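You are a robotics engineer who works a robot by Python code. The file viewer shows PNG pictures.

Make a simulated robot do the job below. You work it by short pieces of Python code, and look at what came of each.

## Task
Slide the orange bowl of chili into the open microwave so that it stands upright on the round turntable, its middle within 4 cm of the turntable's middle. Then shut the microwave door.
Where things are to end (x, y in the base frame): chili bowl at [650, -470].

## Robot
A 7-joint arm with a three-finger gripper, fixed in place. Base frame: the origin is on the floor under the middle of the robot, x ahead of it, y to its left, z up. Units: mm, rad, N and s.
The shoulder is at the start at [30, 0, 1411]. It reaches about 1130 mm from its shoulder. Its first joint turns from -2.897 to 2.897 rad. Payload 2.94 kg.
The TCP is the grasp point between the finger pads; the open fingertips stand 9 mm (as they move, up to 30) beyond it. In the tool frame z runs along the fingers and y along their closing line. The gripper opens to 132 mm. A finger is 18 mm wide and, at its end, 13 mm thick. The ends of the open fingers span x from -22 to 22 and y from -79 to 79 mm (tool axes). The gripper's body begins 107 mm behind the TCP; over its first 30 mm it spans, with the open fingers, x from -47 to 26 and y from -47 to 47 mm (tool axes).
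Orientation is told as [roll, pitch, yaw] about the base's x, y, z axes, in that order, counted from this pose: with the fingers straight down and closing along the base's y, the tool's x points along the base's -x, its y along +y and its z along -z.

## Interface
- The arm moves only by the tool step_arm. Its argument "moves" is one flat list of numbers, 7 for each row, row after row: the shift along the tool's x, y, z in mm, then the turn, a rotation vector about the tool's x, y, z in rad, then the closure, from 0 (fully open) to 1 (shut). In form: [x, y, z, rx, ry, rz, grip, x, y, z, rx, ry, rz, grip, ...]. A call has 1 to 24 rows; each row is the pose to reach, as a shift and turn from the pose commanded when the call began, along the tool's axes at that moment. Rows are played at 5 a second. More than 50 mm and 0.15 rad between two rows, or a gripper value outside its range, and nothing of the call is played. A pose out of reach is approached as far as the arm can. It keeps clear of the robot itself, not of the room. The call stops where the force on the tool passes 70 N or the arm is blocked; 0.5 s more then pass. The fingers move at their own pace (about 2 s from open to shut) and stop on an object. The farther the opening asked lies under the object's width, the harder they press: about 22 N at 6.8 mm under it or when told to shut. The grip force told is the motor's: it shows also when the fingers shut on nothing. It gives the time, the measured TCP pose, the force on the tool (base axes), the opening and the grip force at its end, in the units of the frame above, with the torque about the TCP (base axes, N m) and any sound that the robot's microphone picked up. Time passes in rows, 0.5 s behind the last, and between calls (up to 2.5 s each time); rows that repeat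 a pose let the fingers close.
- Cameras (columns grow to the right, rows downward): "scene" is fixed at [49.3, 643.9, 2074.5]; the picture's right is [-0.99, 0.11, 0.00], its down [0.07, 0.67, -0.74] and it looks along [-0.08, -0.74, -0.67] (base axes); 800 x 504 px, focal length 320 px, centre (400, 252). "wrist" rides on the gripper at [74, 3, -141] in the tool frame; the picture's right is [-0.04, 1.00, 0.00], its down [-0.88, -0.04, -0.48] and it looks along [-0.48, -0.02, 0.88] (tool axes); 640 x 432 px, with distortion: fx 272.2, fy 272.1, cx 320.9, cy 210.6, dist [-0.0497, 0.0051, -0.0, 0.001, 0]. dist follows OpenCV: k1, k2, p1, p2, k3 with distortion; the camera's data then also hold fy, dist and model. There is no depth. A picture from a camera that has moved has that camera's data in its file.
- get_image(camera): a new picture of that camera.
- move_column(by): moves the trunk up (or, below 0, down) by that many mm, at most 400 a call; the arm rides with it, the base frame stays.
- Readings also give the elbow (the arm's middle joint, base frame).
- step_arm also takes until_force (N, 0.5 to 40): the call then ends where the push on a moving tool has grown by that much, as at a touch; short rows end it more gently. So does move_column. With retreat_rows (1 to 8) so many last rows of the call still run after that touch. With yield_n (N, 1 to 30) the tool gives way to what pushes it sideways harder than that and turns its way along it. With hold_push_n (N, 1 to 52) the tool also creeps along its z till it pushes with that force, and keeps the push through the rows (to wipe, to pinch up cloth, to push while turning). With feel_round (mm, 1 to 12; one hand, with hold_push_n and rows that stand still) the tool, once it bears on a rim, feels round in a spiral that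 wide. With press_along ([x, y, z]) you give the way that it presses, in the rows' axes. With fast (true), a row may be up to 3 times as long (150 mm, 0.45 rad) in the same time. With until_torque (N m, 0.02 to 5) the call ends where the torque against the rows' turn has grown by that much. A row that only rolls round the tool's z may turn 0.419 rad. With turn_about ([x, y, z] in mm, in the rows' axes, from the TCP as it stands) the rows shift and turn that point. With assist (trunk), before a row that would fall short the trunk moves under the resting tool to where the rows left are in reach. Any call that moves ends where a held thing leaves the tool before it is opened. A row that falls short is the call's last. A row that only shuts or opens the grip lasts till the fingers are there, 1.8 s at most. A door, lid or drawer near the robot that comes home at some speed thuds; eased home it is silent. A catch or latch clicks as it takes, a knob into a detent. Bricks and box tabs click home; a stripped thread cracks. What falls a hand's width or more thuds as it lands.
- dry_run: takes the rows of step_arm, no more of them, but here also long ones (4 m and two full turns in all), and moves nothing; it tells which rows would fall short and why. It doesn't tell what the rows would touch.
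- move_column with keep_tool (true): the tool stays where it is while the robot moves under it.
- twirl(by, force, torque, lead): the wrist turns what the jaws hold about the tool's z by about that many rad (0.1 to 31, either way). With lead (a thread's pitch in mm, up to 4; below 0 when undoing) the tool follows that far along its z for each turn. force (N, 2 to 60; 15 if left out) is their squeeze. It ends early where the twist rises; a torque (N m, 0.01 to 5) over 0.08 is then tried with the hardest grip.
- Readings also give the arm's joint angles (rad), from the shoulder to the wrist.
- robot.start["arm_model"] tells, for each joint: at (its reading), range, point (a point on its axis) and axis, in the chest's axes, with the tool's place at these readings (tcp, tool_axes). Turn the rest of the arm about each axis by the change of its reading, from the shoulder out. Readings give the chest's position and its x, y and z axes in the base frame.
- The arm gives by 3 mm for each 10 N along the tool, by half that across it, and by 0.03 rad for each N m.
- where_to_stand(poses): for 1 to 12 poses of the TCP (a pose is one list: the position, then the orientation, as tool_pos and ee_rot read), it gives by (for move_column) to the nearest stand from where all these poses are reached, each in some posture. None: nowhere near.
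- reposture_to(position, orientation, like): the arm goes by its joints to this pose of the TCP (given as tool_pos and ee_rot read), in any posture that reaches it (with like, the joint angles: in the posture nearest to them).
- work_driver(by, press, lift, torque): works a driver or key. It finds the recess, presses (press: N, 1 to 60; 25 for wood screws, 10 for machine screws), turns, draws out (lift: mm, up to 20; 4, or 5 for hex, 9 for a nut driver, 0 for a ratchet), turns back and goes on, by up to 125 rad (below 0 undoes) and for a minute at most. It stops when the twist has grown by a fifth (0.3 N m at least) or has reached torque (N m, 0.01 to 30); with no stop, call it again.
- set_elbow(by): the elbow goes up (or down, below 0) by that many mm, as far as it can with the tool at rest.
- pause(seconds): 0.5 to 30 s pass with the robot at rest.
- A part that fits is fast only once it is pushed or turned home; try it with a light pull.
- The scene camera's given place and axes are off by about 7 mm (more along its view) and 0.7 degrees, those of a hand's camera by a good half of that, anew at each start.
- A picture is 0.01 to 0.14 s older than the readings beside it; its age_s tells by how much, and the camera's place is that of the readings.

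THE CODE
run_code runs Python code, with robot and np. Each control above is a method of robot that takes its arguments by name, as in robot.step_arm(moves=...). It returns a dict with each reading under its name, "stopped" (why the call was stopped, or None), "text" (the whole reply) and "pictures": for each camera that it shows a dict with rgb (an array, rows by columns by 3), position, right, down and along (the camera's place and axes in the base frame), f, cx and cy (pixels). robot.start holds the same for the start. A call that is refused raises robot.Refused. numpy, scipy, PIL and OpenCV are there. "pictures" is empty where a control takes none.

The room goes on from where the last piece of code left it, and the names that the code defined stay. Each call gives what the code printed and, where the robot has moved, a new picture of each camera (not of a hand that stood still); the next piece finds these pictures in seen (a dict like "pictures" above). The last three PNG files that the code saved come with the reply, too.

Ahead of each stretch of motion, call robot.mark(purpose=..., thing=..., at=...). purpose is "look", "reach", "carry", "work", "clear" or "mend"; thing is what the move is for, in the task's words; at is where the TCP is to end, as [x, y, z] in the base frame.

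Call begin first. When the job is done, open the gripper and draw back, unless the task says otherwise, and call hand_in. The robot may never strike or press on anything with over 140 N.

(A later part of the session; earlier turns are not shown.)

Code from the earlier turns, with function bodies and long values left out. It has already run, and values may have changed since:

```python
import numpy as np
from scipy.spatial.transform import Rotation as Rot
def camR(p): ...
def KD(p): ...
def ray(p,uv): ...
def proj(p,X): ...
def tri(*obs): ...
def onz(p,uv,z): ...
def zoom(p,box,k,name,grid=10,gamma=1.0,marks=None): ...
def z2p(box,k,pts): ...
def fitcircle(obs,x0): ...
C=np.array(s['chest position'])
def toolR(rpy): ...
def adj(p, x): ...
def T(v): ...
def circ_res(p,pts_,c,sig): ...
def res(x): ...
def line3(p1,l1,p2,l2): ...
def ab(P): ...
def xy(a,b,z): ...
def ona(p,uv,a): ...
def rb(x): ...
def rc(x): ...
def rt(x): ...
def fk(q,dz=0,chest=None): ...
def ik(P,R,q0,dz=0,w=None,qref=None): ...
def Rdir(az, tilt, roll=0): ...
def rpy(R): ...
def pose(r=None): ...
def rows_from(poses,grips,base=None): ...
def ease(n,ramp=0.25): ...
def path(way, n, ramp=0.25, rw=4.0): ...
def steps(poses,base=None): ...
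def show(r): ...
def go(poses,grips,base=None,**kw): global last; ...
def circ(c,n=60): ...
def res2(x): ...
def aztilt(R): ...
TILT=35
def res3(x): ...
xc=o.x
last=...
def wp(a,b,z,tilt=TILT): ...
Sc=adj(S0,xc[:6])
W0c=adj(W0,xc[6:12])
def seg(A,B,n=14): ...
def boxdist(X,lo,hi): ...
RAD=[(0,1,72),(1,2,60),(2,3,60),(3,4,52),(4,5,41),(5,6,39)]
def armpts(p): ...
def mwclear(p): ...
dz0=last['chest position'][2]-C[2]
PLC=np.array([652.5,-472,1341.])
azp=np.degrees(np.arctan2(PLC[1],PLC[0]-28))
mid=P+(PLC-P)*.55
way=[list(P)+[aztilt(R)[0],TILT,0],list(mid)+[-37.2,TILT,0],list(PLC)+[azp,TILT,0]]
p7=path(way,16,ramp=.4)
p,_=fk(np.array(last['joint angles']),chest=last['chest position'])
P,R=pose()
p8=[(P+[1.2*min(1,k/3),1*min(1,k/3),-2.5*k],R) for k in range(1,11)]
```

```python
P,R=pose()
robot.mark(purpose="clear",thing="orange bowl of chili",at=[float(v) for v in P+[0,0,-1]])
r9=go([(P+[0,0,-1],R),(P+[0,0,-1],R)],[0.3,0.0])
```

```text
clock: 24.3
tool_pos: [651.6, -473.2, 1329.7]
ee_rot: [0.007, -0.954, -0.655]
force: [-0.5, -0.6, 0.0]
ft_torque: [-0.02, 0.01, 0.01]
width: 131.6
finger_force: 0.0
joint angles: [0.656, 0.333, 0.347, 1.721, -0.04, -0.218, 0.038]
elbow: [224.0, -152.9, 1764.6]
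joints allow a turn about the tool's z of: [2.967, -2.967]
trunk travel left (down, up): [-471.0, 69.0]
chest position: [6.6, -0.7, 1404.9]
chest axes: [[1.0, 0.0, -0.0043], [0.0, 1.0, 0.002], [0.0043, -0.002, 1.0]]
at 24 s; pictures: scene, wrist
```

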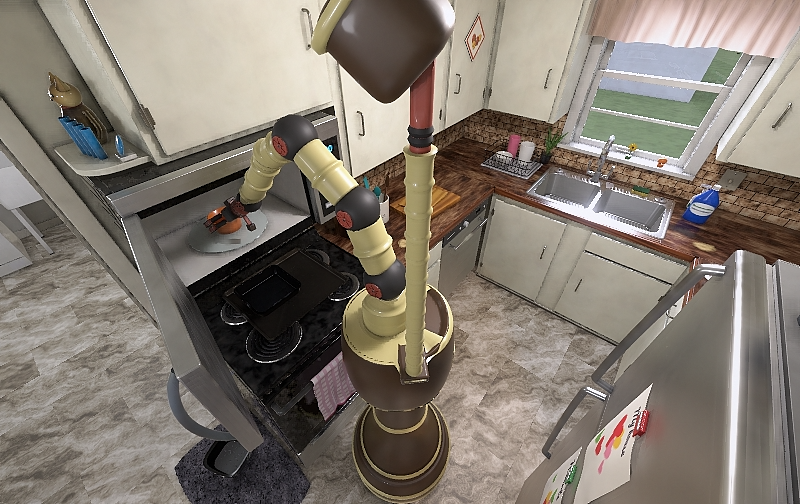

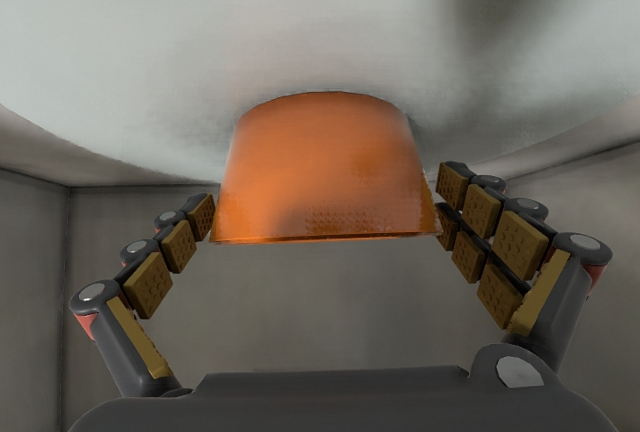

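```python
H=np.array([571.,423.])
def dvec(th): t=np.radians(th);return np.array([-np.sin(t),-np.cos(t)]),np.array([-np.cos(t),np.sin(t)])
def doorpt(th,r,s_,z): d,n=dvec(th);A=H+r*d+s_*n;return xy(A[0],A[1],z)
def doordist(X,th):
    d,n=dvec(th);A=ab(X);L=np.c_[(A[:,:2]-H)@d,(A[:,:2]-H)@n,A[:,2]]
    return np.minimum(boxdist(L,(0,-34,1240),(577,0,1597)),boxdist(L,(490,0,1260),(560,65,1580)))
def doorclear(p,th):
    X,r,idx=armpts(p);d=doordist(X,th)-r;k=d.argmin();return round(d[k]),idx[k]
def Rpush(th,lean,yaw=-45):
    d,n=dvec(th);nb=xy(n[0],n[1],0);ax=np.cross([0,0,1],nb)
    return Rot.from_rotvec(ax*np.radians(lean)).as_matrix()@Rdir(yaw,90)
print(Rpush(0,30)[:,2],Rdir(-45,60)[:,2])
P,R=pose();az0=aztilt(R)[0];zt=R[:,2]
wayA=[list(P)+[az0,35,0],list(P-60*zt)+[az0,35,0],list(xy(660,108,1405))+[az0,38,0],list(xy(530,90,1450))+[az0,48,0]]
pA=path(wayA,13,ramp=.35);print(steps(pA))
dz=last['chest position'][2]-C[2];q=np.array(last['joint angles'])
for P_,R_ in pA:
    q,e=ik(P_,R_,q,dz);p,_=fk(q,dz);print(ab(P_).round(),'lat',round((P_-P)@R[:,1],1),np.round(aztilt(R_),1),q.round(2),round(e,1),'wrist',ab(p[5]).round(),'mw',round(mwclear(p)))
END=doorpt(100,380,55,1670)
wayB=[wayA[-1],list(xy(455,160,1560))+[-36,68,0],list(xy(350,340,1665))+[-40,85,0],list(END)+[-45,90,0]]
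pB=path(wayB,18,ramp=.3);print(steps(pB,pA[-1]))
for P_,R_ in pB:
    q,e=ik(P_,R_,q,dz);p,_=fk(q,dz);print(ab(P_).round(),np.round(aztilt(R_),1),q.round(2),round(e,1),'elbow',p[3].round(),'mw',round(mwclear(p)),'tip-door',doordist(np.array([P_+30*R_[:,2]]),100).round(),doorclear(p,100))
dz-=110
for th in np.linspace(100,0,21):
    P_=doorpt(th,380,20,1560);R_=Rpush(th,32*(100-th)/100)
    q,e=ik(P_,R_,q,dz);p,_=fk(q,dz);print(th,ab(P_).round(),q.round(2),round(e,1),'elbow',p[3].round(),'mw',round(mwclear(p)),doorclear(p,th))
```

```text
[ 0.354 -0.354 -0.866] [ 0.354 -0.354 -0.866]
(np.float64(30.907343735646347), 0.03736667722521215)
[ 791.  126. 1333.] lat -0.0 [-37.  35.] [ 0.65  0.34  0.35  1.72 -0.03 -0.22  0.02] 0.0 wrist [ 574.   95. 1487.] mw 30
[ 779.  124. 1342.] lat -0.0 [-37.   34.9] [ 0.65  0.3   0.35  1.75 -0.03 -0.22  0.02] 0.0 wrist [ 561.   93. 1496.] mw 33
[ 760.  121. 1356.] lat -0.0 [-37.   34.9] [ 0.65  0.25  0.35  1.8  -0.03 -0.22  0.02] 0.0 wrist [ 542.   91. 1509.] mw 36
[ 736.  118. 1371.] lat 0.1 [-37.   35.2] [ 0.65  0.18  0.35  1.86 -0.03 -0.2   0.03] 0.0 wrist [ 519.   87. 1525.] mw 37
[ 708.  114. 1385.] lat 0.3 [-37.   35.9] [ 0.65  0.11  0.34  1.92 -0.03 -0.18  0.03] 0.0 wrist [ 493.   84. 1542.] mw 41
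[ 680.  111. 1397.] lat 0.5 [-37.  37.] [ 0.65  0.04  0.34  1.98 -0.04 -0.14  0.04] 0.0 wrist [ 468.   81. 1558.] mw 52
[ 652.  107. 1408.] lat 0.7 [-37.   38.5] [ 0.65 -0.02  0.32  2.04 -0.06 -0.1   0.06] 0.0 wrist [ 444.   78. 1575.] mw 58
[ 624.  103. 1418.] lat 0.8 [-37.   40.3] [ 0.65 -0.06  0.26  2.12 -0.14 -0.04  0.14] 0.0 wrist [ 421.   75. 1592.] mw 69
[ 596.   99. 1428.] lat 0.8 [-37.   42.4] [ 0.65 -0.18  0.34  2.1   0.11  0.05 -0.11] 0.1 wrist [ 400.   72. 1609.] mw 86
[ 570.   96. 1437.] lat 0.8 [-37.   44.6] [ 0.65 -0.23  0.32  2.14  0.05  0.12 -0.05] 0.0 wrist [ 381.   69. 1625.] mw 103
[ 549.   93. 1444.] lat 0.7 [-37.   46.4] [ 0.65 -0.27  0.3   2.17  0.03  0.19 -0.04] 0.0 wrist [ 365.   67. 1638.] mw 119
[ 535.   91. 1448.] lat 0.7 [-37.   47.6] [ 0.66 -0.3   0.28  2.18  0.03  0.23 -0.03] 0.0 wrist [ 356.   66. 1646.] mw 130
[ 530.   90. 1450.] lat 0.7 [-37.  48.] [ 0.66 -0.31  0.28  2.19  0.02  0.25 -0.03] 0.0 wrist [ 352.   65. 1649.] mw 133
(np.float64(46.60412632807188), 0.08999877305632127)
[ 527.   92. 1455.] [-37.   48.9] [ 0.65 -0.31  0.27  2.18  0.01  0.28 -0.01] 0.0 elbow [   2.   22. 1844.] mw 134 tip-door [295.] (301, np.int64(5))
[ 518.   99. 1468.] [-36.7  51.3] [ 0.63 -0.32  0.24  2.16 -0.03  0.38  0.04] 0.0 elbow [  -5.   26. 1845.] mw 136 tip-door [289.] (295, np.int64(5))
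[ 504.  110. 1489.] [-36.4  55.2] [ 0.59 -0.32  0.2   2.12 -0.05  0.53  0.08] 0.0 elbow [ -14.   30. 1845.] mw 140 tip-door [280.] (287, np.int64(5))
[ 486.  126. 1515.] [-36.1  60. ] [ 0.54 -0.31  0.16  2.06 -0.07  0.71  0.13] 0.0 elbow [ -21.   31. 1846.] mw 148 tip-door [269.] (279, np.int64(5))
[ 466.  146. 1544.] [-36.   65.2] [ 0.48 -0.29  0.11  1.99 -0.08  0.9   0.19] 0.0 elbow [ -23.   28. 1848.] mw 162 tip-door [253.] (272, np.int64(5))
[ 446.  172. 1572.] [-36.1  70. ] [ 0.4  -0.25  0.08  1.91 -0.09  1.07  0.26] 0.0 elbow [ -18.   21. 1850.] mw 182 tip-door [232.] (264, np.int64(5))
[ 427.  202. 1598.] [-36.6  74.3] [ 0.32 -0.21  0.04  1.82 -0.09  1.22  0.34] 0.0 elbow [  -8.   13. 1852.] mw 203 tip-door [206.] (257, np.int64(5))
[ 408.  236. 1621.] [-37.3  77.9] [ 0.23 -0.15  0.02  1.74 -0.09  1.35  0.44] 0.0 elbow [   7.    6. 1854.] mw 225 tip-door [176.] (251, np.int64(5))
[ 388.  273. 1641.] [-38.2  81. ] [ 0.14 -0.1  -0.01  1.66 -0.08  1.46  0.53] 0.0 elbow [  26.    1. 1855.] mw 244 tip-door [145.] (246, np.int64(5))
[ 367.  311. 1656.] [-39.2  83.5] [ 0.05 -0.04 -0.03  1.58 -0.07  1.54  0.64] 0.0 elbow [  47.   -0. 1855.] mw 257 tip-door [114.] (243, np.int64(5))
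[ 344.  350. 1667.] [-40.3  85.5] [-0.04  0.01 -0.04  1.51 -0.05  1.61  0.74] 0.0 elbow [  68.    2. 1854.] mw 273 tip-door [87.] (241, np.int64(5))
[ 319.  389. 1674.] [-41.3  87. ] [-0.13  0.06 -0.05  1.44 -0.04  1.65  0.84] 0.0 elbow [  88.    8. 1852.] mw 292 tip-door [64.] (239, np.int64(5))
[ 293.  427. 1676.] [-42.2  88.1] [-0.21  0.11 -0.06  1.39 -0.03  1.68  0.94] 0.0 elbow [ 107.   17. 1849.] mw 315 tip-door [50.] (238, np.int64(5))
[ 266.  464. 1676.] [-43.1  88.9] [-0.29  0.16 -0.06  1.33 -0.02  1.7   1.04] 0.0 elbow [ 126.   29. 1845.] mw 340 tip-door [49.] (238, np.int64(5))
[ 242.  496. 1674.] [-43.9  89.4] [-0.36  0.21 -0.07  1.28 -0.01  1.71  1.12] 0.0 elbow [ 143.   42. 1840.] mw 366 tip-door [49.] (236, np.int64(5))
[ 223.  522. 1672.] [-44.5  89.7] [-0.4   0.25 -0.07  1.24 -0.    1.72  1.18] 0.0 elbow [ 156.   54. 1835.] mw 386 tip-door [58.] (236, np.int64(5))
[ 211.  538. 1671.] [-44.9  89.9] [-0.43  0.28 -0.08  1.2  -0.    1.73  1.22] 0.0 elbow [ 165.   63. 1831.] mw 399 tip-door [67.] (237, np.int64(5))
[ 206.  543. 1670.] [ 0. 90.] [-0.44  0.29 -0.08  1.19  0.    1.73  1.23] 0.0 elbow [ 168.   66. 1830.] mw 403 tip-door [70.] (238, np.int64(5))
100.0 [ 200.  509. 1560.] [-0.43  0.2  -0.06  1.3   0.    1.71  1.22] 0.0 elbow [ 135.   49. 1731.] mw 357 (123, np.int64(5))
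95.0 [ 194.  476. 1560.] [-0.43  0.13 -0.06  1.37 -0.01  1.72  1.21] 0.0 elbow [ 111.   37. 1737.] mw 357 (124, np.int64(5))
90.0 [ 191.  443. 1560.] [-0.41  0.07 -0.05  1.44 -0.02  1.73  1.2 ] 0.0 elbow [  87.   25. 1742.] mw 358 (125, np.int64(5))
85.0 [ 191.  410. 1560.] [-0.4   0.01 -0.05  1.51 -0.04  1.75  1.18] 0.0 elbow [  64.   14. 1745.] mw 358 (125, np.int64(5))
80.0 [ 193.  377. 1560.] [-0.38 -0.04 -0.04  1.56 -0.06  1.76  1.15] 0.0 elbow [  42.    5. 1746.] mw 358 (126, np.int64(5))
75.0 [ 199.  344. 1560.] [-0.35 -0.1  -0.04  1.62 -0.09  1.77  1.12] 0.0 elbow [  20.   -4. 1746.] mw 355 (127, np.int64(5))
70.0 [ 207.  312. 1560.] [-0.31 -0.15 -0.04  1.67 -0.13  1.78  1.08] 0.0 elbow [  -2.  -10. 1745.] mw 351 (101, np.int64(0))
65.0 [ 218.  281. 1560.] [-0.27 -0.19 -0.04  1.71 -0.16  1.78  1.03] 0.0 elbow [ -22.  -14. 1743.] mw 345 (61, np.int64(0))
60.0 [ 232.  250. 1560.] [-0.21 -0.24 -0.04  1.75 -0.2   1.77  0.97] 0.0 elbow [ -41.  -15. 1740.] mw 337 (35, np.int64(0))
55.0 [ 248.  221. 1560.] [-0.15 -0.27 -0.04  1.78 -0.24  1.75  0.9 ] 0.0 elbow [ -58.  -13. 1737.] mw 327 (31, np.int64(0))
50.0 [ 267.  194. 1560.] [-0.07 -0.3  -0.04  1.81 -0.28  1.71  0.82] 0.0 elbow [ -73.   -7. 1734.] mw 315 (40, np.int64(0))
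45.0 [ 288.  168. 1560.] [ 0.01 -0.33 -0.04  1.84 -0.31  1.67  0.74] 0.0 elbow [ -83.    2. 1731.] mw 301 (47, np.int64(0))
40.0 [ 311.  145. 1560.] [ 0.11 -0.34 -0.04  1.85 -0.33  1.6   0.66] 0.0 elbow [ -89.   13. 1729.] mw 286 (68, np.int64(0))
35.0 [ 337.  123. 1560.] [ 0.2  -0.35 -0.04  1.86 -0.34  1.53  0.57] 0.0 elbow [ -90.   25. 1729.] mw 269 (104, np.int64(0))
30.0 [ 364.  104. 1560.] [ 0.3  -0.35 -0.03  1.86 -0.33  1.45  0.49] 0.0 elbow [ -85.   36. 1729.] mw 250 (135, np.int64(5))
25.0 [ 392.   87. 1560.] [ 0.4  -0.34 -0.03  1.86 -0.31  1.37  0.41] 0.0 elbow [ -75.   45. 1731.] mw 229 (137, np.int64(5))
20.0 [ 422.   73. 1560.] [ 0.48 -0.31 -0.02  1.84 -0.28  1.28  0.33] 0.0 elbow [ -61.   49. 1733.] mw 207 (138, np.int64(5))
15.0 [ 453.   61. 1560.] [ 0.56 -0.28 -0.01  1.82 -0.23  1.2   0.26] 0.0 elbow [ -44.   48. 1737.] mw 184 (139, np.int64(5))
10.0 [ 485.   52. 1560.] [ 0.63 -0.25 -0.01  1.79 -0.17  1.13  0.19] 0.0 elbow [ -26.   42. 1740.] mw 160 (140, np.int64(5))
5.0 [ 518.   46. 1560.] [ 0.69 -0.2  -0.    1.76 -0.11  1.07  0.13] 0.0 elbow [  -7.   31. 1743.] mw 135 (141, np.int64(5))
0.0 [ 551.   43. 1560.] [ 0.73 -0.15  0.    1.71 -0.03  1.02  0.06] 0.0 elbow [  12.   17. 1744.] mw 109 (142, np.int64(5))
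at 24 s; pictures: none, as the robot has not moved
```

```python
robot.mark(purpose="clear",thing="orange bowl of chili",at=[float(v) for v in pA[-1][0]])
gA=[0]*7+[.08,.16,.24,.32,.4,.48]
r10=go(pA,gA)
W10=seen['wrist'];S10=seen['scene']
zoom(S10,(160,170,320,280),7,'a.png')
```

```text
clock: 28.1
tool_pos: [436.3, -310.6, 1450.9]
ee_rot: [0.001, -0.742, -0.647]
force: [0.7, -0.6, -1.0]
ft_torque: [0.0, -0.01, 0.02]
width: 68.8
finger_force: 0.1
joint angles: [0.658, -0.307, 0.255, 2.218, 0.044, 0.234, -0.051]
elbow: [0.4, 24.9, 1846.2]
joints allow a turn about the tool's z of: [2.967, -2.967]
trunk travel left (down, up): [-471.0, 69.0]
chest position: [4.3, 0.2, 1406.3]
chest axes: [[1.0, 0.0, -0.0018], [0.0, 1.0, 0.0001], [0.0018, -0.0001, 1.0]]
at 28 s; pictures: scene, wrist, a.png
```

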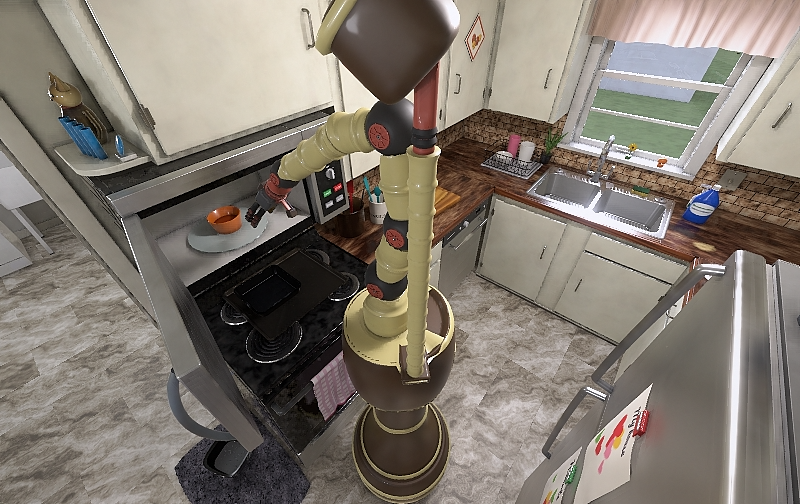

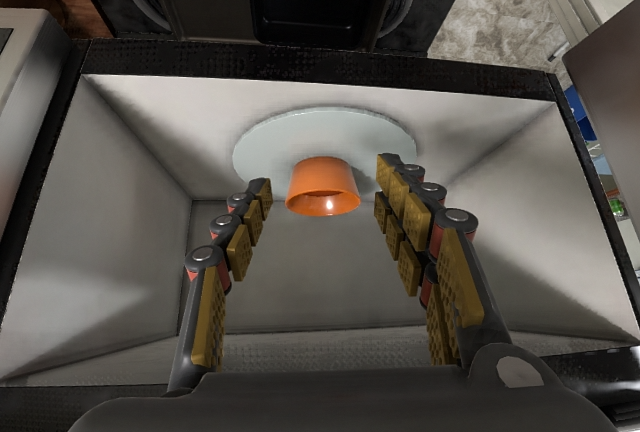

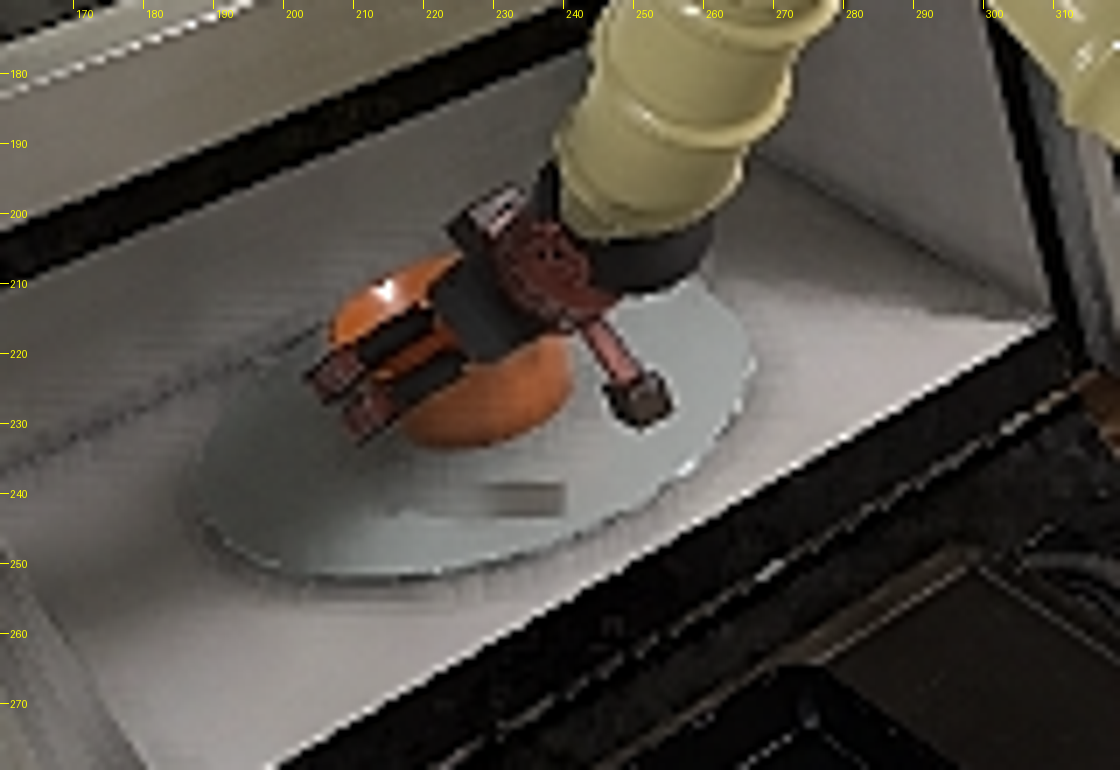

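```python
W10=seen['wrist'];S10=seen['scene'];W10c=adj(W10,xc[6:12])
cb=[648,-470,1291+58,61]
zoom(W10,(215,90,435,230),6,'a.png',marks=list(proj(W10c,circ(cb,30)))+list(proj(W10c,circ([650,-470,1291,152]))))
zoom(S10,(175,190,285,265),11,'b.png',marks=list(proj(Sc,circ(cb,30)))+list(proj(Sc,circ([650,-470,1291,152]))))
```

```text
at 28 s; pictures: a.png, b.png
```

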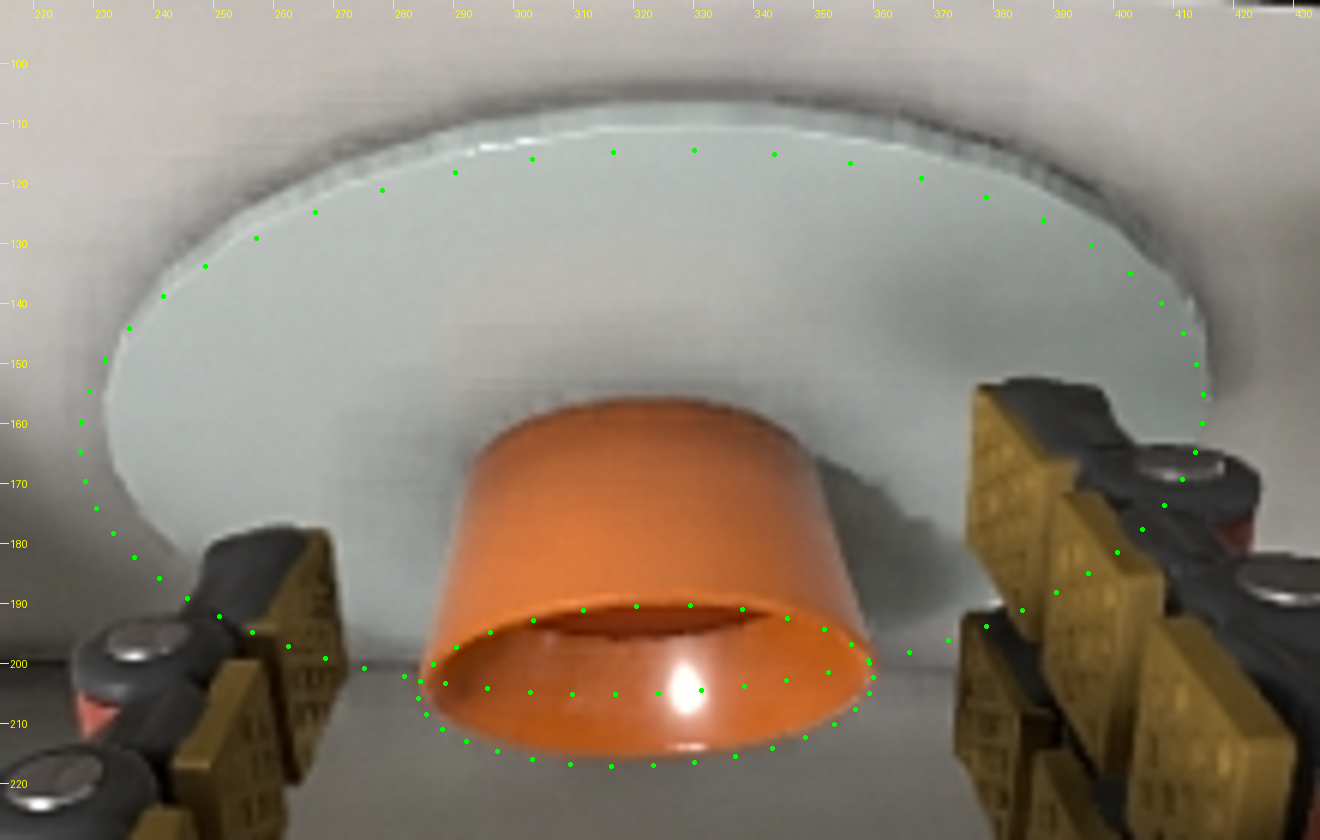

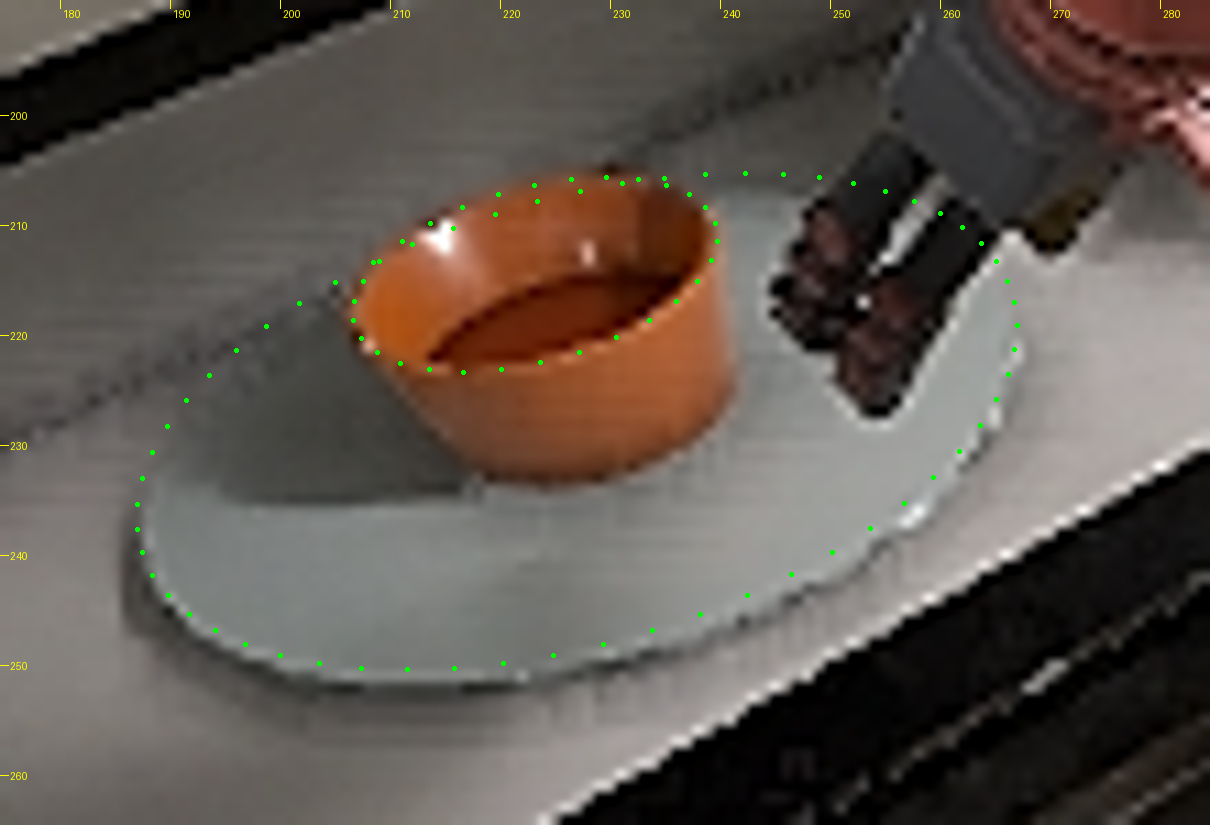

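```python
P,R=pose()
wayB[0]=list(P)+list(aztilt(R))+[0]
pB=path(wayB,19,ramp=.3);print(steps(pB))
gB=[min(1,.48+.08*(k+1)) for k in range(len(pB))]
d=robot.dry_run(moves=rows_from(pB,gB))['text'];print(d)
if 'every row is in reach' in d:
    robot.mark(purpose="reach",thing="microwave door",at=[float(v) for v in END])
    r11=go(pB,gB)
```

```text
(np.float64(44.21027800191102), 0.0870730870791446)
every row is in reach
clock: 33.1
tool_pos: [532.0, 237.9, 1667.7]
ee_rot: [-0.006, 0.001, -0.787]
force: [0.1, -0.2, 0.2]
ft_torque: [-0.03, 0.04, 0.0]
width: 0.0
finger_force: 16.6
joint angles: [-0.442, 0.267, -0.061, 1.208, 0.0, 1.728, 1.23]
elbow: [163.9, 61.3, 1833.6]
joints allow a turn about the tool's z of: [1.745, -4.189]
trunk travel left (down, up): [-471.0, 69.0]
chest position: [5.2, 4.5, 1406.5]
chest axes: [[1.0, 0.0, -0.004], [0.0, 1.0, -0.0025], [0.004, 0.0025, 1.0]]
at 33 s; pictures: scene, wrist
```

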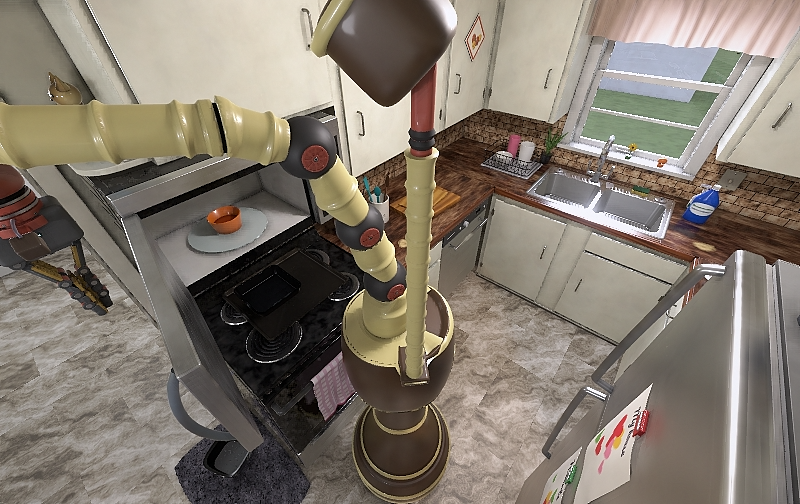

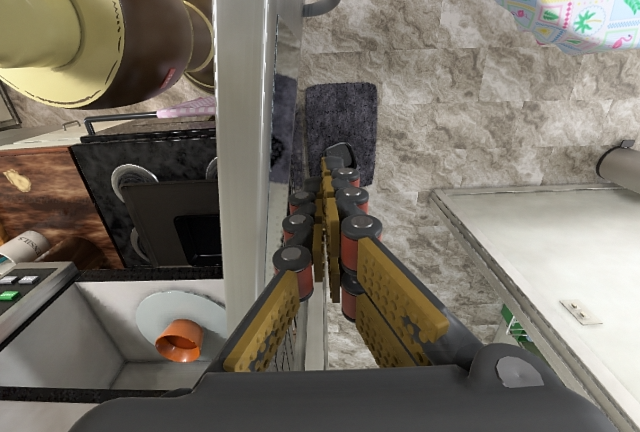

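```python
W11=seen['wrist'];W11c=adj(W11,xc[6:12])
E=[doorpt(100,r,s_,1596) for r in np.linspace(200,575,16) for s_ in (0,-33)]+[doorpt(100,r,0,1242) for r in np.linspace(0,575,16)]
zoom(W11,(120,0,480,380),3,'a.png',grid=20,marks=list(proj(W11c,E)))
for uv in [(278,5),(272,130),(266,270),(216,5),(218,130),(224,290)]:
    A=ab(onz(W11c,uv,1596));d,n=dvec(100);print(uv,round((A[:2]-H)@d),round((A[:2]-H)@n,1))
```

```text
(278, 5) 482 13.5
(272, 130) 402 14.0
(266, 270) 264 14.1
(216, 5) 477 -26.1
(218, 130) 397 -27.2
(224, 290) 231 -29.1
at 33 s; pictures: a.png
```

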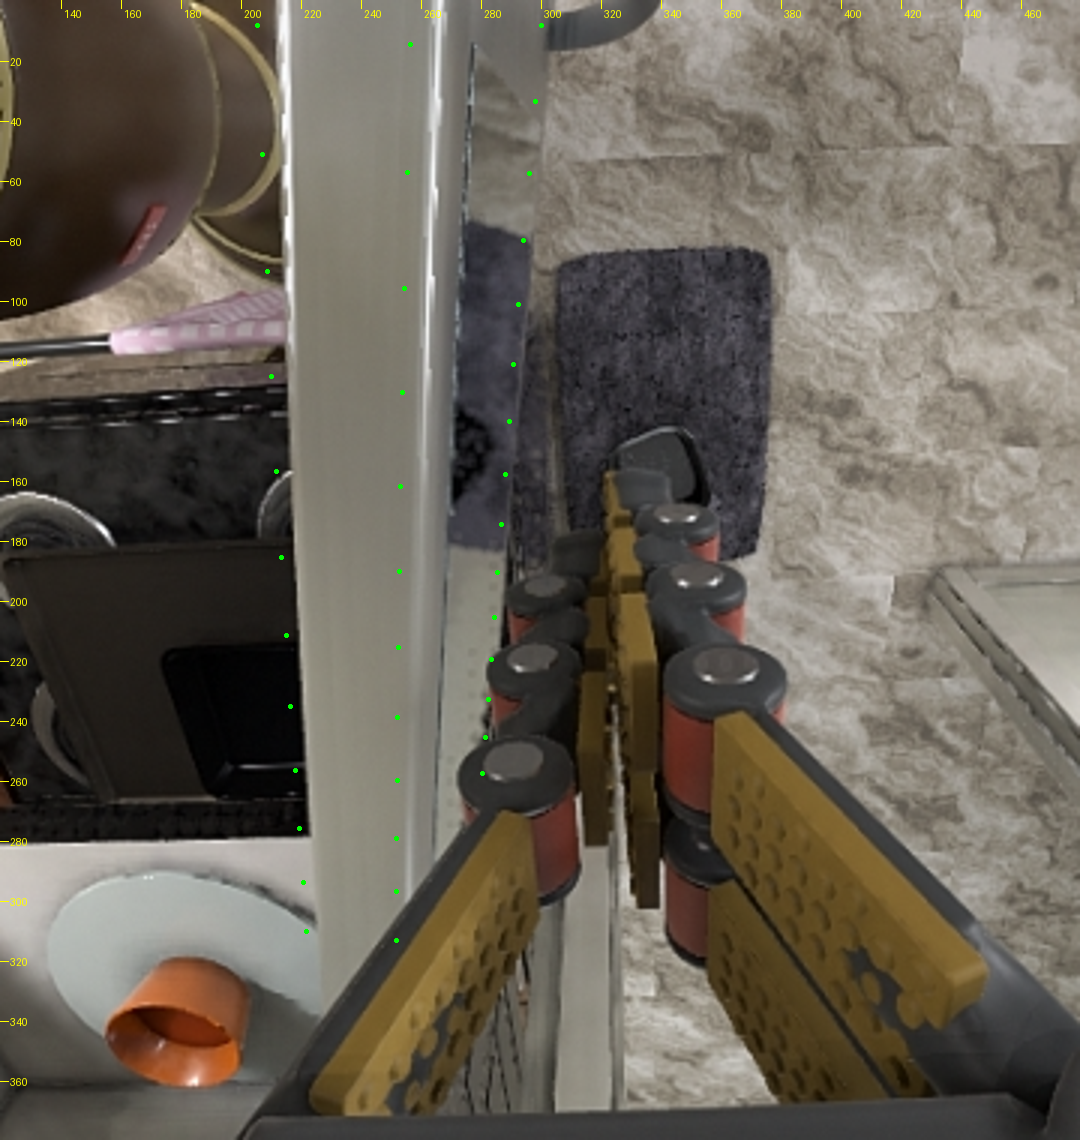

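```python
P,R=pose()
robot.mark(purpose="reach",thing="microwave door",at=[float(v) for v in P+[0,0,-100]])
r12=robot.move_column(by=-100);last=r12;print(r12['text'])
```

```text
clock: 34.8
tool_pos: [530.0, 238.7, 1569.5]
ee_rot: [-0.006, 0.001, -0.787]
force: [0.2, 0.7, 0.2]
ft_torque: [0.02, -0.01, -0.01]
width: 0.0
finger_force: 16.7
joint angles: [-0.443, 0.269, -0.061, 1.203, 0.0, 1.731, 1.23]
elbow: [162.2, 64.1, 1733.8]
trunk travel left (down, up): [-371.0, 169.0]
chest position: [5.4, 3.0, 1306.7]
chest axes: [[1.0, 0.0, -0.0039], [0.0, 1.0, -0.0026], [0.0039, 0.0026, 1.0]]
at 35 s; pictures: scene, wrist
```

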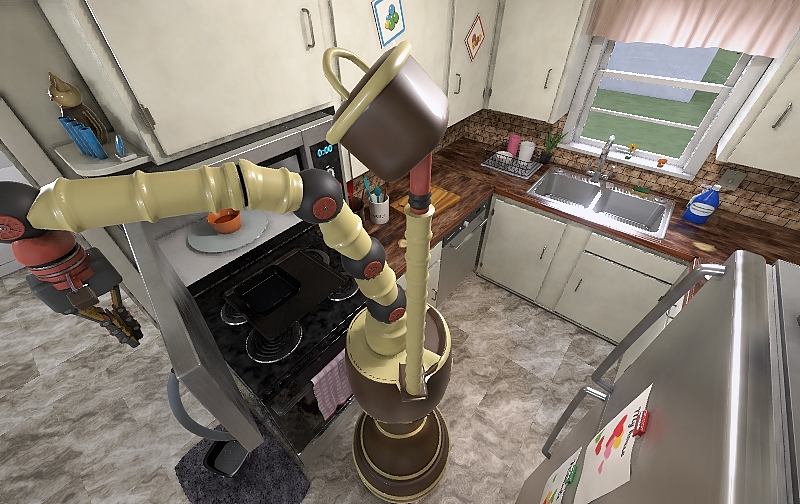

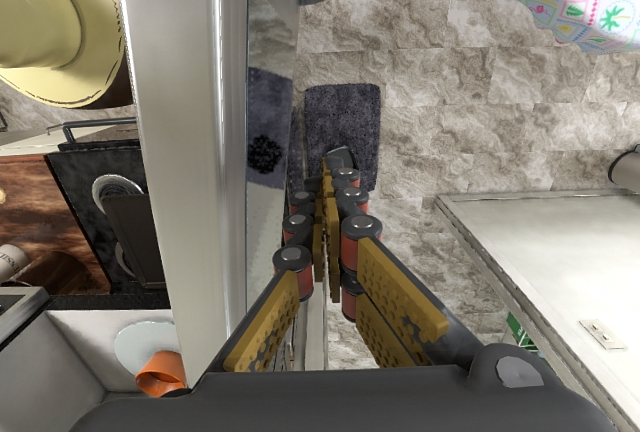

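```python
P,R=pose()
def pushpose(th,z=1568,r=380,s_=24): return doorpt(th,r,s_,z),Rpush(th,32*np.clip((100-th)/100,0,1))
ths=[103.8,102.3,100.9,99.6,98.3,96.7,94.6,92,89,86,83,80,77.2,74.6,72.4,70.7,69.5,69]
pC=[pushpose(t) for t in ths];print(steps(pC),ab(P),ab(pC[0][0]))
d=robot.dry_run(moves=rows_from(pC,[1]*len(pC)))['text'];print(d)
if 'every row is in reach' in d:
    robot.mark(purpose="work",thing="microwave door",at=[float(v) for v in pC[-1][0]])
    r13=go(pC,1)
```

```text
(np.float64(19.93411996657487), 0.017600535572776826) [ 205.98   543.553 1569.5  ] [ 207.694  536.95  1568.   ]
every row is in reach
clock: 38.7
tool_pos: [366.5, 70.5, 1566.4]
ee_rot: [-0.157, -0.054, -0.777]
force: [-0.4, -0.8, -0.2]
ft_torque: [0.02, 0.0, 0.01]
width: 0.0
finger_force: 16.6
joint angles: [-0.298, -0.176, -0.003, 1.663, -0.122, 1.768, 1.061]
elbow: [-6.2, -10.4, 1754.3]
joints allow a turn about the tool's z of: [1.92, -4.014]
trunk travel left (down, up): [-371.0, 169.0]
chest position: [2.5, 1.0, 1306.2]
chest axes: [[1.0, 0.0, -0.0019], [0.0, 1.0, -0.0012], [0.0019, 0.0012, 1.0]]
at 39 s; pictures: scene, wrist
```

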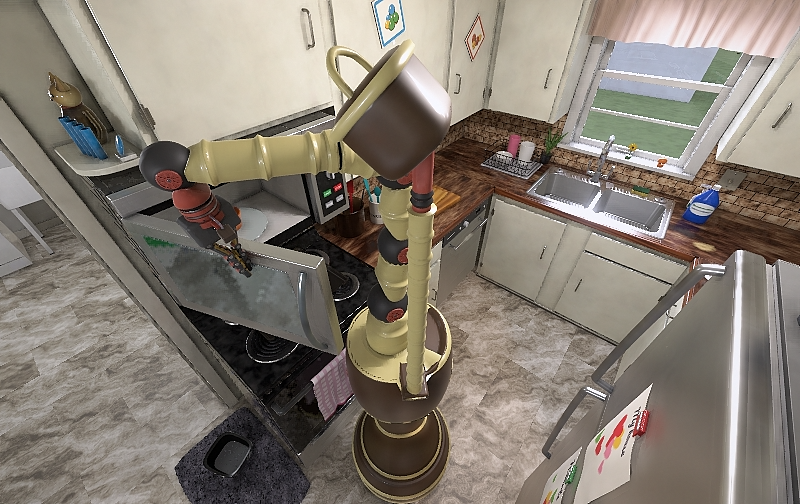

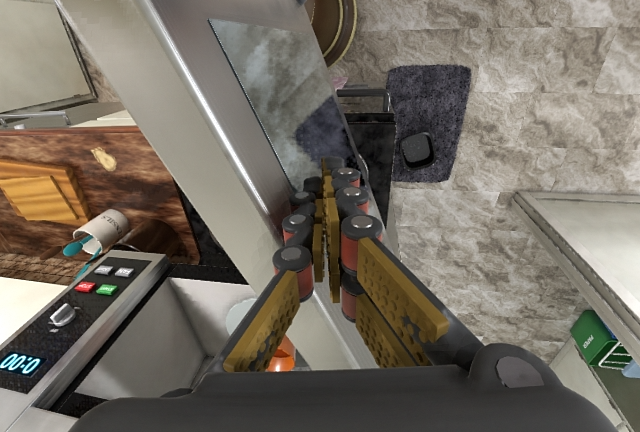

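```python
S13=seen['scene']
E=[doorpt(69,r,s_,z) for r in (0,200,400,575) for s_ in (0,-33) for z in (1596,1242)]
zoom(S13,(110,190,400,380),5,'a.png',grid=10,marks=list(proj(Sc,E)))
```

```text
at 39 s; pictures: a.png
```

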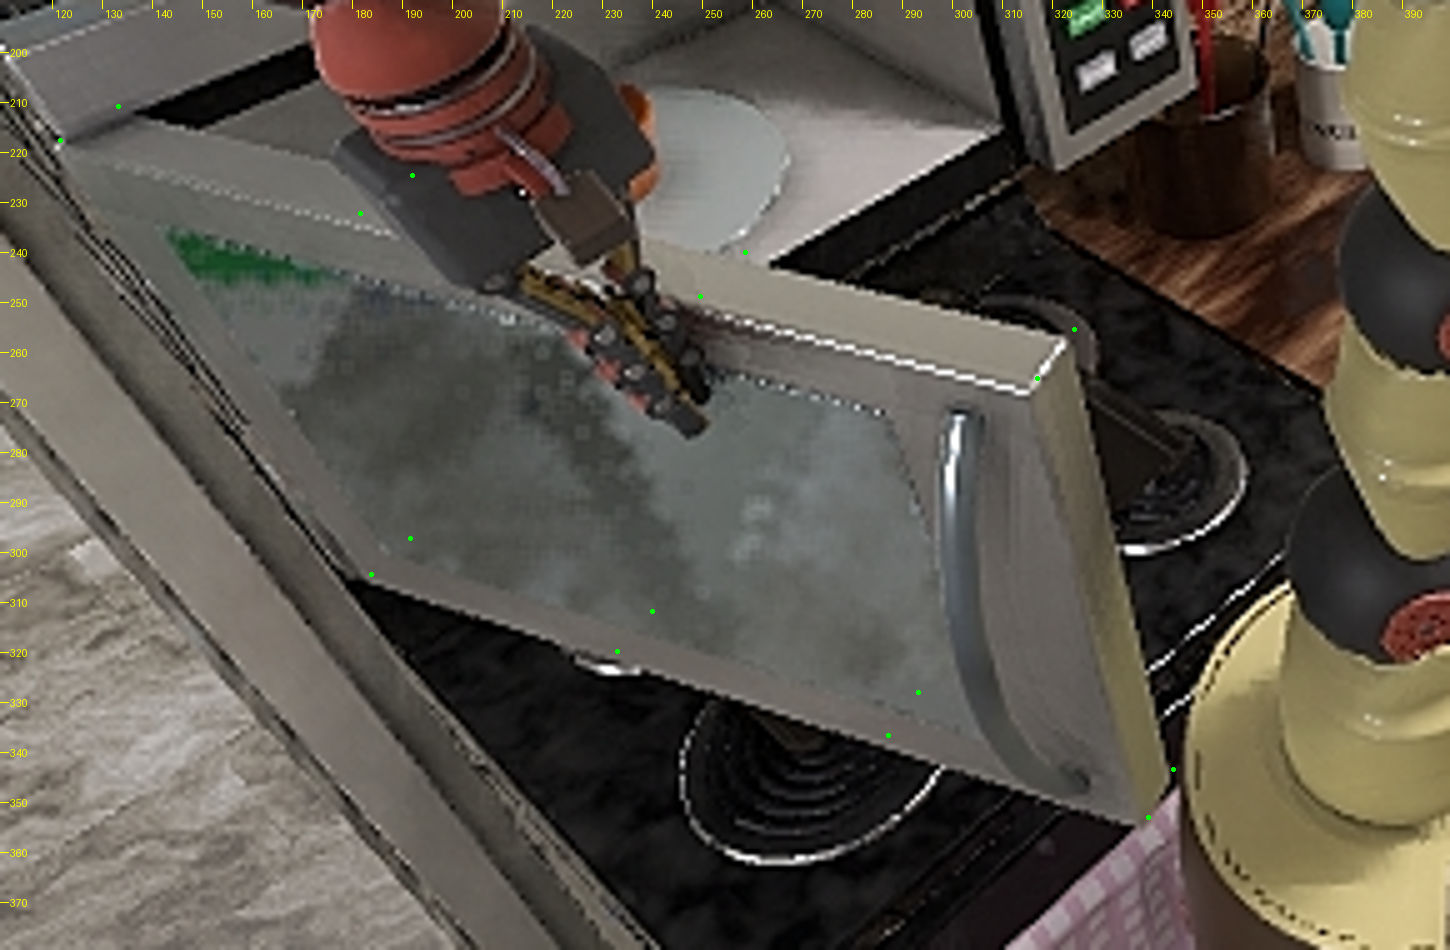

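```python
ths=69+(8-69)*ease(22,.28)
pD=[pushpose(t) for t in ths];print(steps(pD))
dz=last['chest position'][2]-C[2];q=np.array(last['joint angles']);cl=[]
for t,(P_,R_) in zip(ths,pD):
    q,e=ik(P_,R_,q,dz);p,_=fk(q,dz);cl.append(doorclear(p,t)[0])
print(cl)
d=robot.dry_run(moves=rows_from(pD,[1]*len(pD)))['text'];print(d)
if 'every row is in reach' in d and min(cl)>20:
    robot.mark(purpose="work",thing="microwave door",at=[float(v) for v in pD[-1][0]])
    r14=go(pD,1)
```

```text
(np.float64(23.102993589303264), 0.03285070300954622)
[89, 78, 62, 45, 33, 31, 33, 45, 46, 58, 78, 104, 134, 145, 145, 146, 147, 148, 148, 149, 149, 149]
every row is in reach
clock: 44.1
tool_pos: [385.3, -315.1, 1569.4]
ee_rot: [-0.084, -0.516, -0.764]
force: [-0.3, 0.9, -0.4]
ft_torque: [0.02, 0.01, -0.06]
width: 0.0
finger_force: 16.5
joint angles: [0.651, -0.278, 0.059, 1.756, -0.155, 1.105, 0.171]
elbow: [-24.7, 38.6, 1750.9]
joints allow a turn about the tool's z of: [2.793, -3.142]
trunk travel left (down, up): [-371.0, 169.0]
chest position: [1.9, 0.0, 1305.7]
chest axes: [[1.0, 0.0, -0.0017], [0.0, 1.0, 0.0001], [0.0017, -0.0001, 1.0]]
at 44 s; pictures: scene, wrist
```

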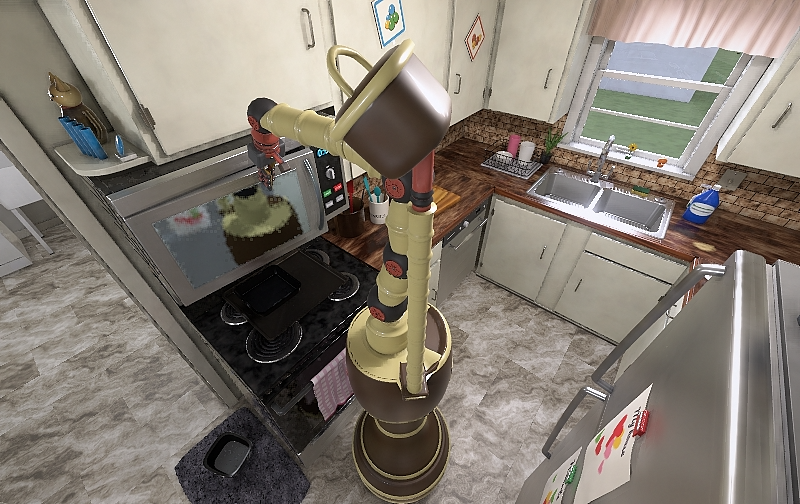

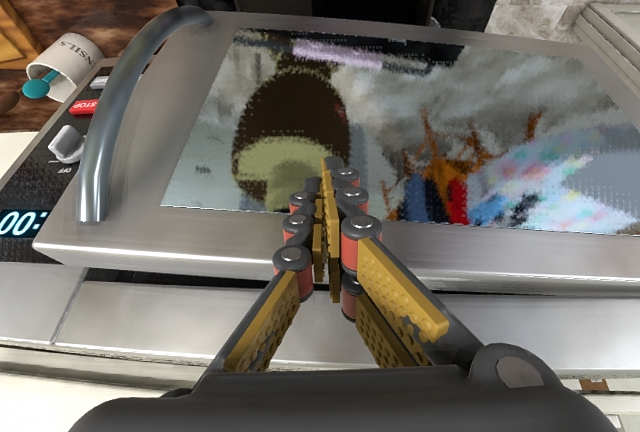

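```python
P,R=pose();A0=ab(P)
aa=A0[0]+np.cumsum([3,5,5,5,5,4,3,3,2.5,2,2,2,2,2,2,2])
pE=[(xy(a,A0[1]-5*min(1,(a-A0[0])/35),1569),R) for a in aa];print(aa)
robot.mark(purpose="work",thing="microwave door",at=[float(v) for v in xy(537,A0[1]-5,1569)])
r15=go(pE,1,until_force=15);print(ab(pose()[0]))
```

```text
[498.258 503.258 508.258 513.258 518.258 522.258 525.258 528.258 530.758 532.758 534.758 536.758 538.758 540.758 542.758 544.758]
clock: 47.6
tool_pos: [413.4, -347.5, 1568.3]
ee_rot: [-0.084, -0.511, -0.765]
force: [-8.6, 5.9, -2.3]
ft_torque: [0.14, 0.17, -0.04]
width: 0.0
finger_force: 16.7
joint angles: [0.675, -0.173, 0.063, 1.663, -0.141, 1.093, 0.145]
elbow: [14.6, 13.0, 1751.9]
joints allow a turn about the tool's z of: [2.793, -3.142]
trunk travel left (down, up): [-371.0, 169.0]
chest position: [-0.2, 1.9, 1306.4]
chest axes: [[1.0, 0.0, 0.0], [0.0, 1.0, -0.0012], [0.0, 0.0012, 1.0]]
heard: click
[ 538.038   46.598 1568.3  ]
at 48 s; pictures: scene, wrist
```

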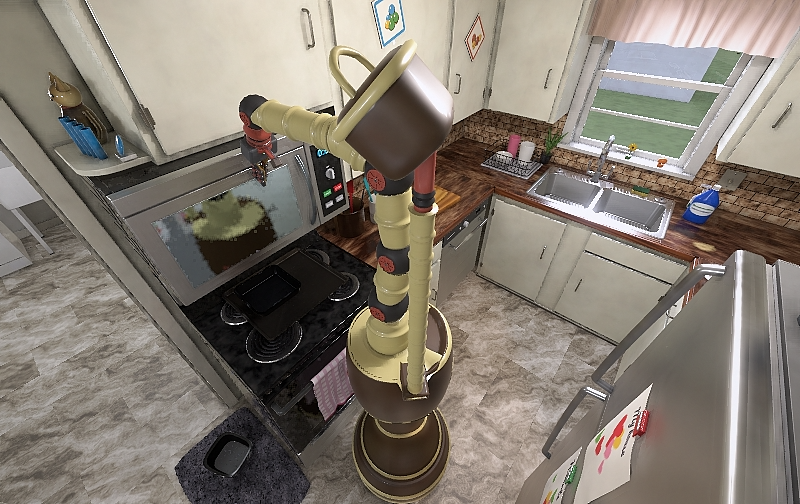

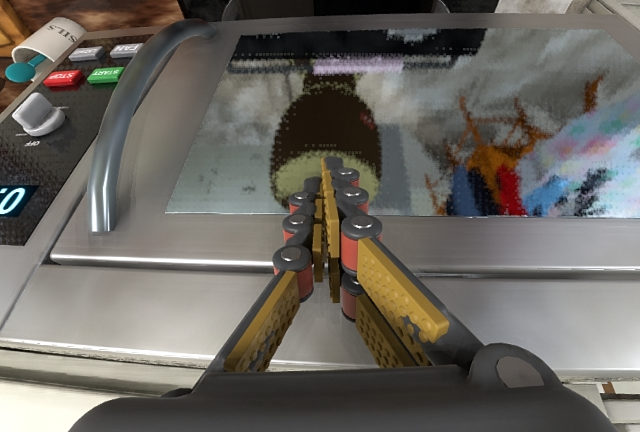

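```python
P,R=pose();A0=ab(P)
F=xy(425,A0[1],1610)
pF=[(P+(F-P)*u,R) for u in ease(10,.4)]
gF=[1,1,.85,.7,.55,.4,.25,.1,0,0]
d=robot.dry_run(moves=rows_from(pF,gF))['text'];print(d)
if 'every row is in reach' in d:
    robot.mark(purpose="clear",thing="microwave door",at=[float(v) for v in F])
    r16=go(pF,gF)
```

```text
every row is in reach
clock: 50.2
tool_pos: [336.1, -271.5, 1609.9]
ee_rot: [-0.079, -0.51, -0.768]
force: [-0.2, -0.1, 0.4]
ft_torque: [0.0, 0.02, 0.01]
width: 132.0
finger_force: 0.0
joint angles: [0.635, -0.379, 0.021, 1.772, -0.152, 1.234, 0.168]
elbow: [-69.6, 72.6, 1738.5]
joints allow a turn about the tool's z of: [2.793, -3.142]
trunk travel left (down, up): [-371.0, 169.0]
chest position: [1.9, -0.4, 1306.5]
chest axes: [[1.0, 0.0, -0.0013], [0.0, 1.0, -0.0003], [0.0013, 0.0003, 1.0]]
at 50 s; pictures: scene, wrist
```

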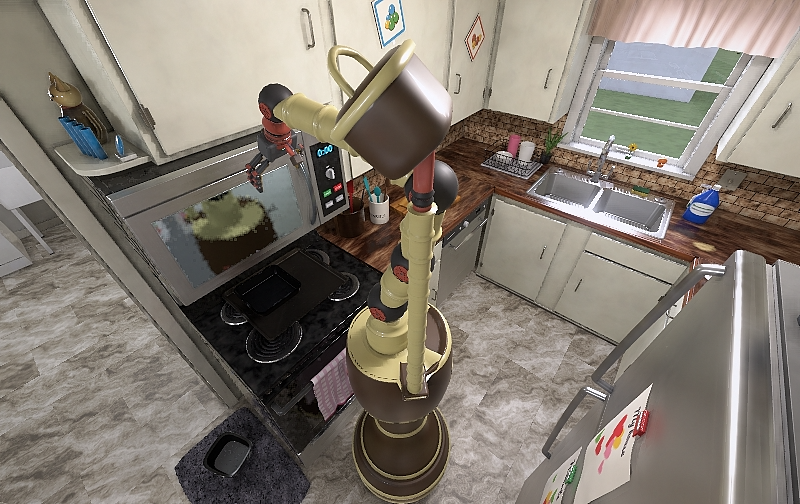

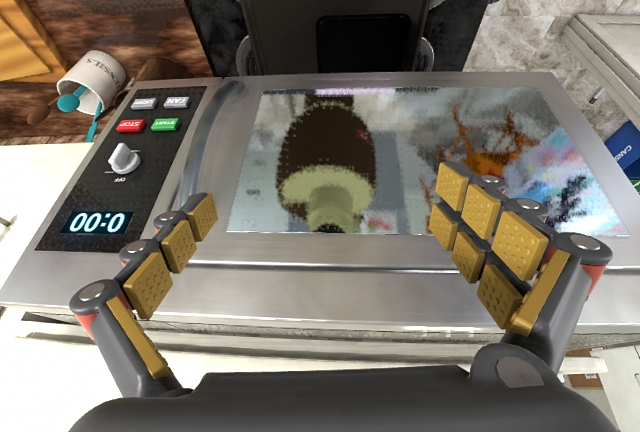

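Request:
hand_in()

```text
Handed in.
```

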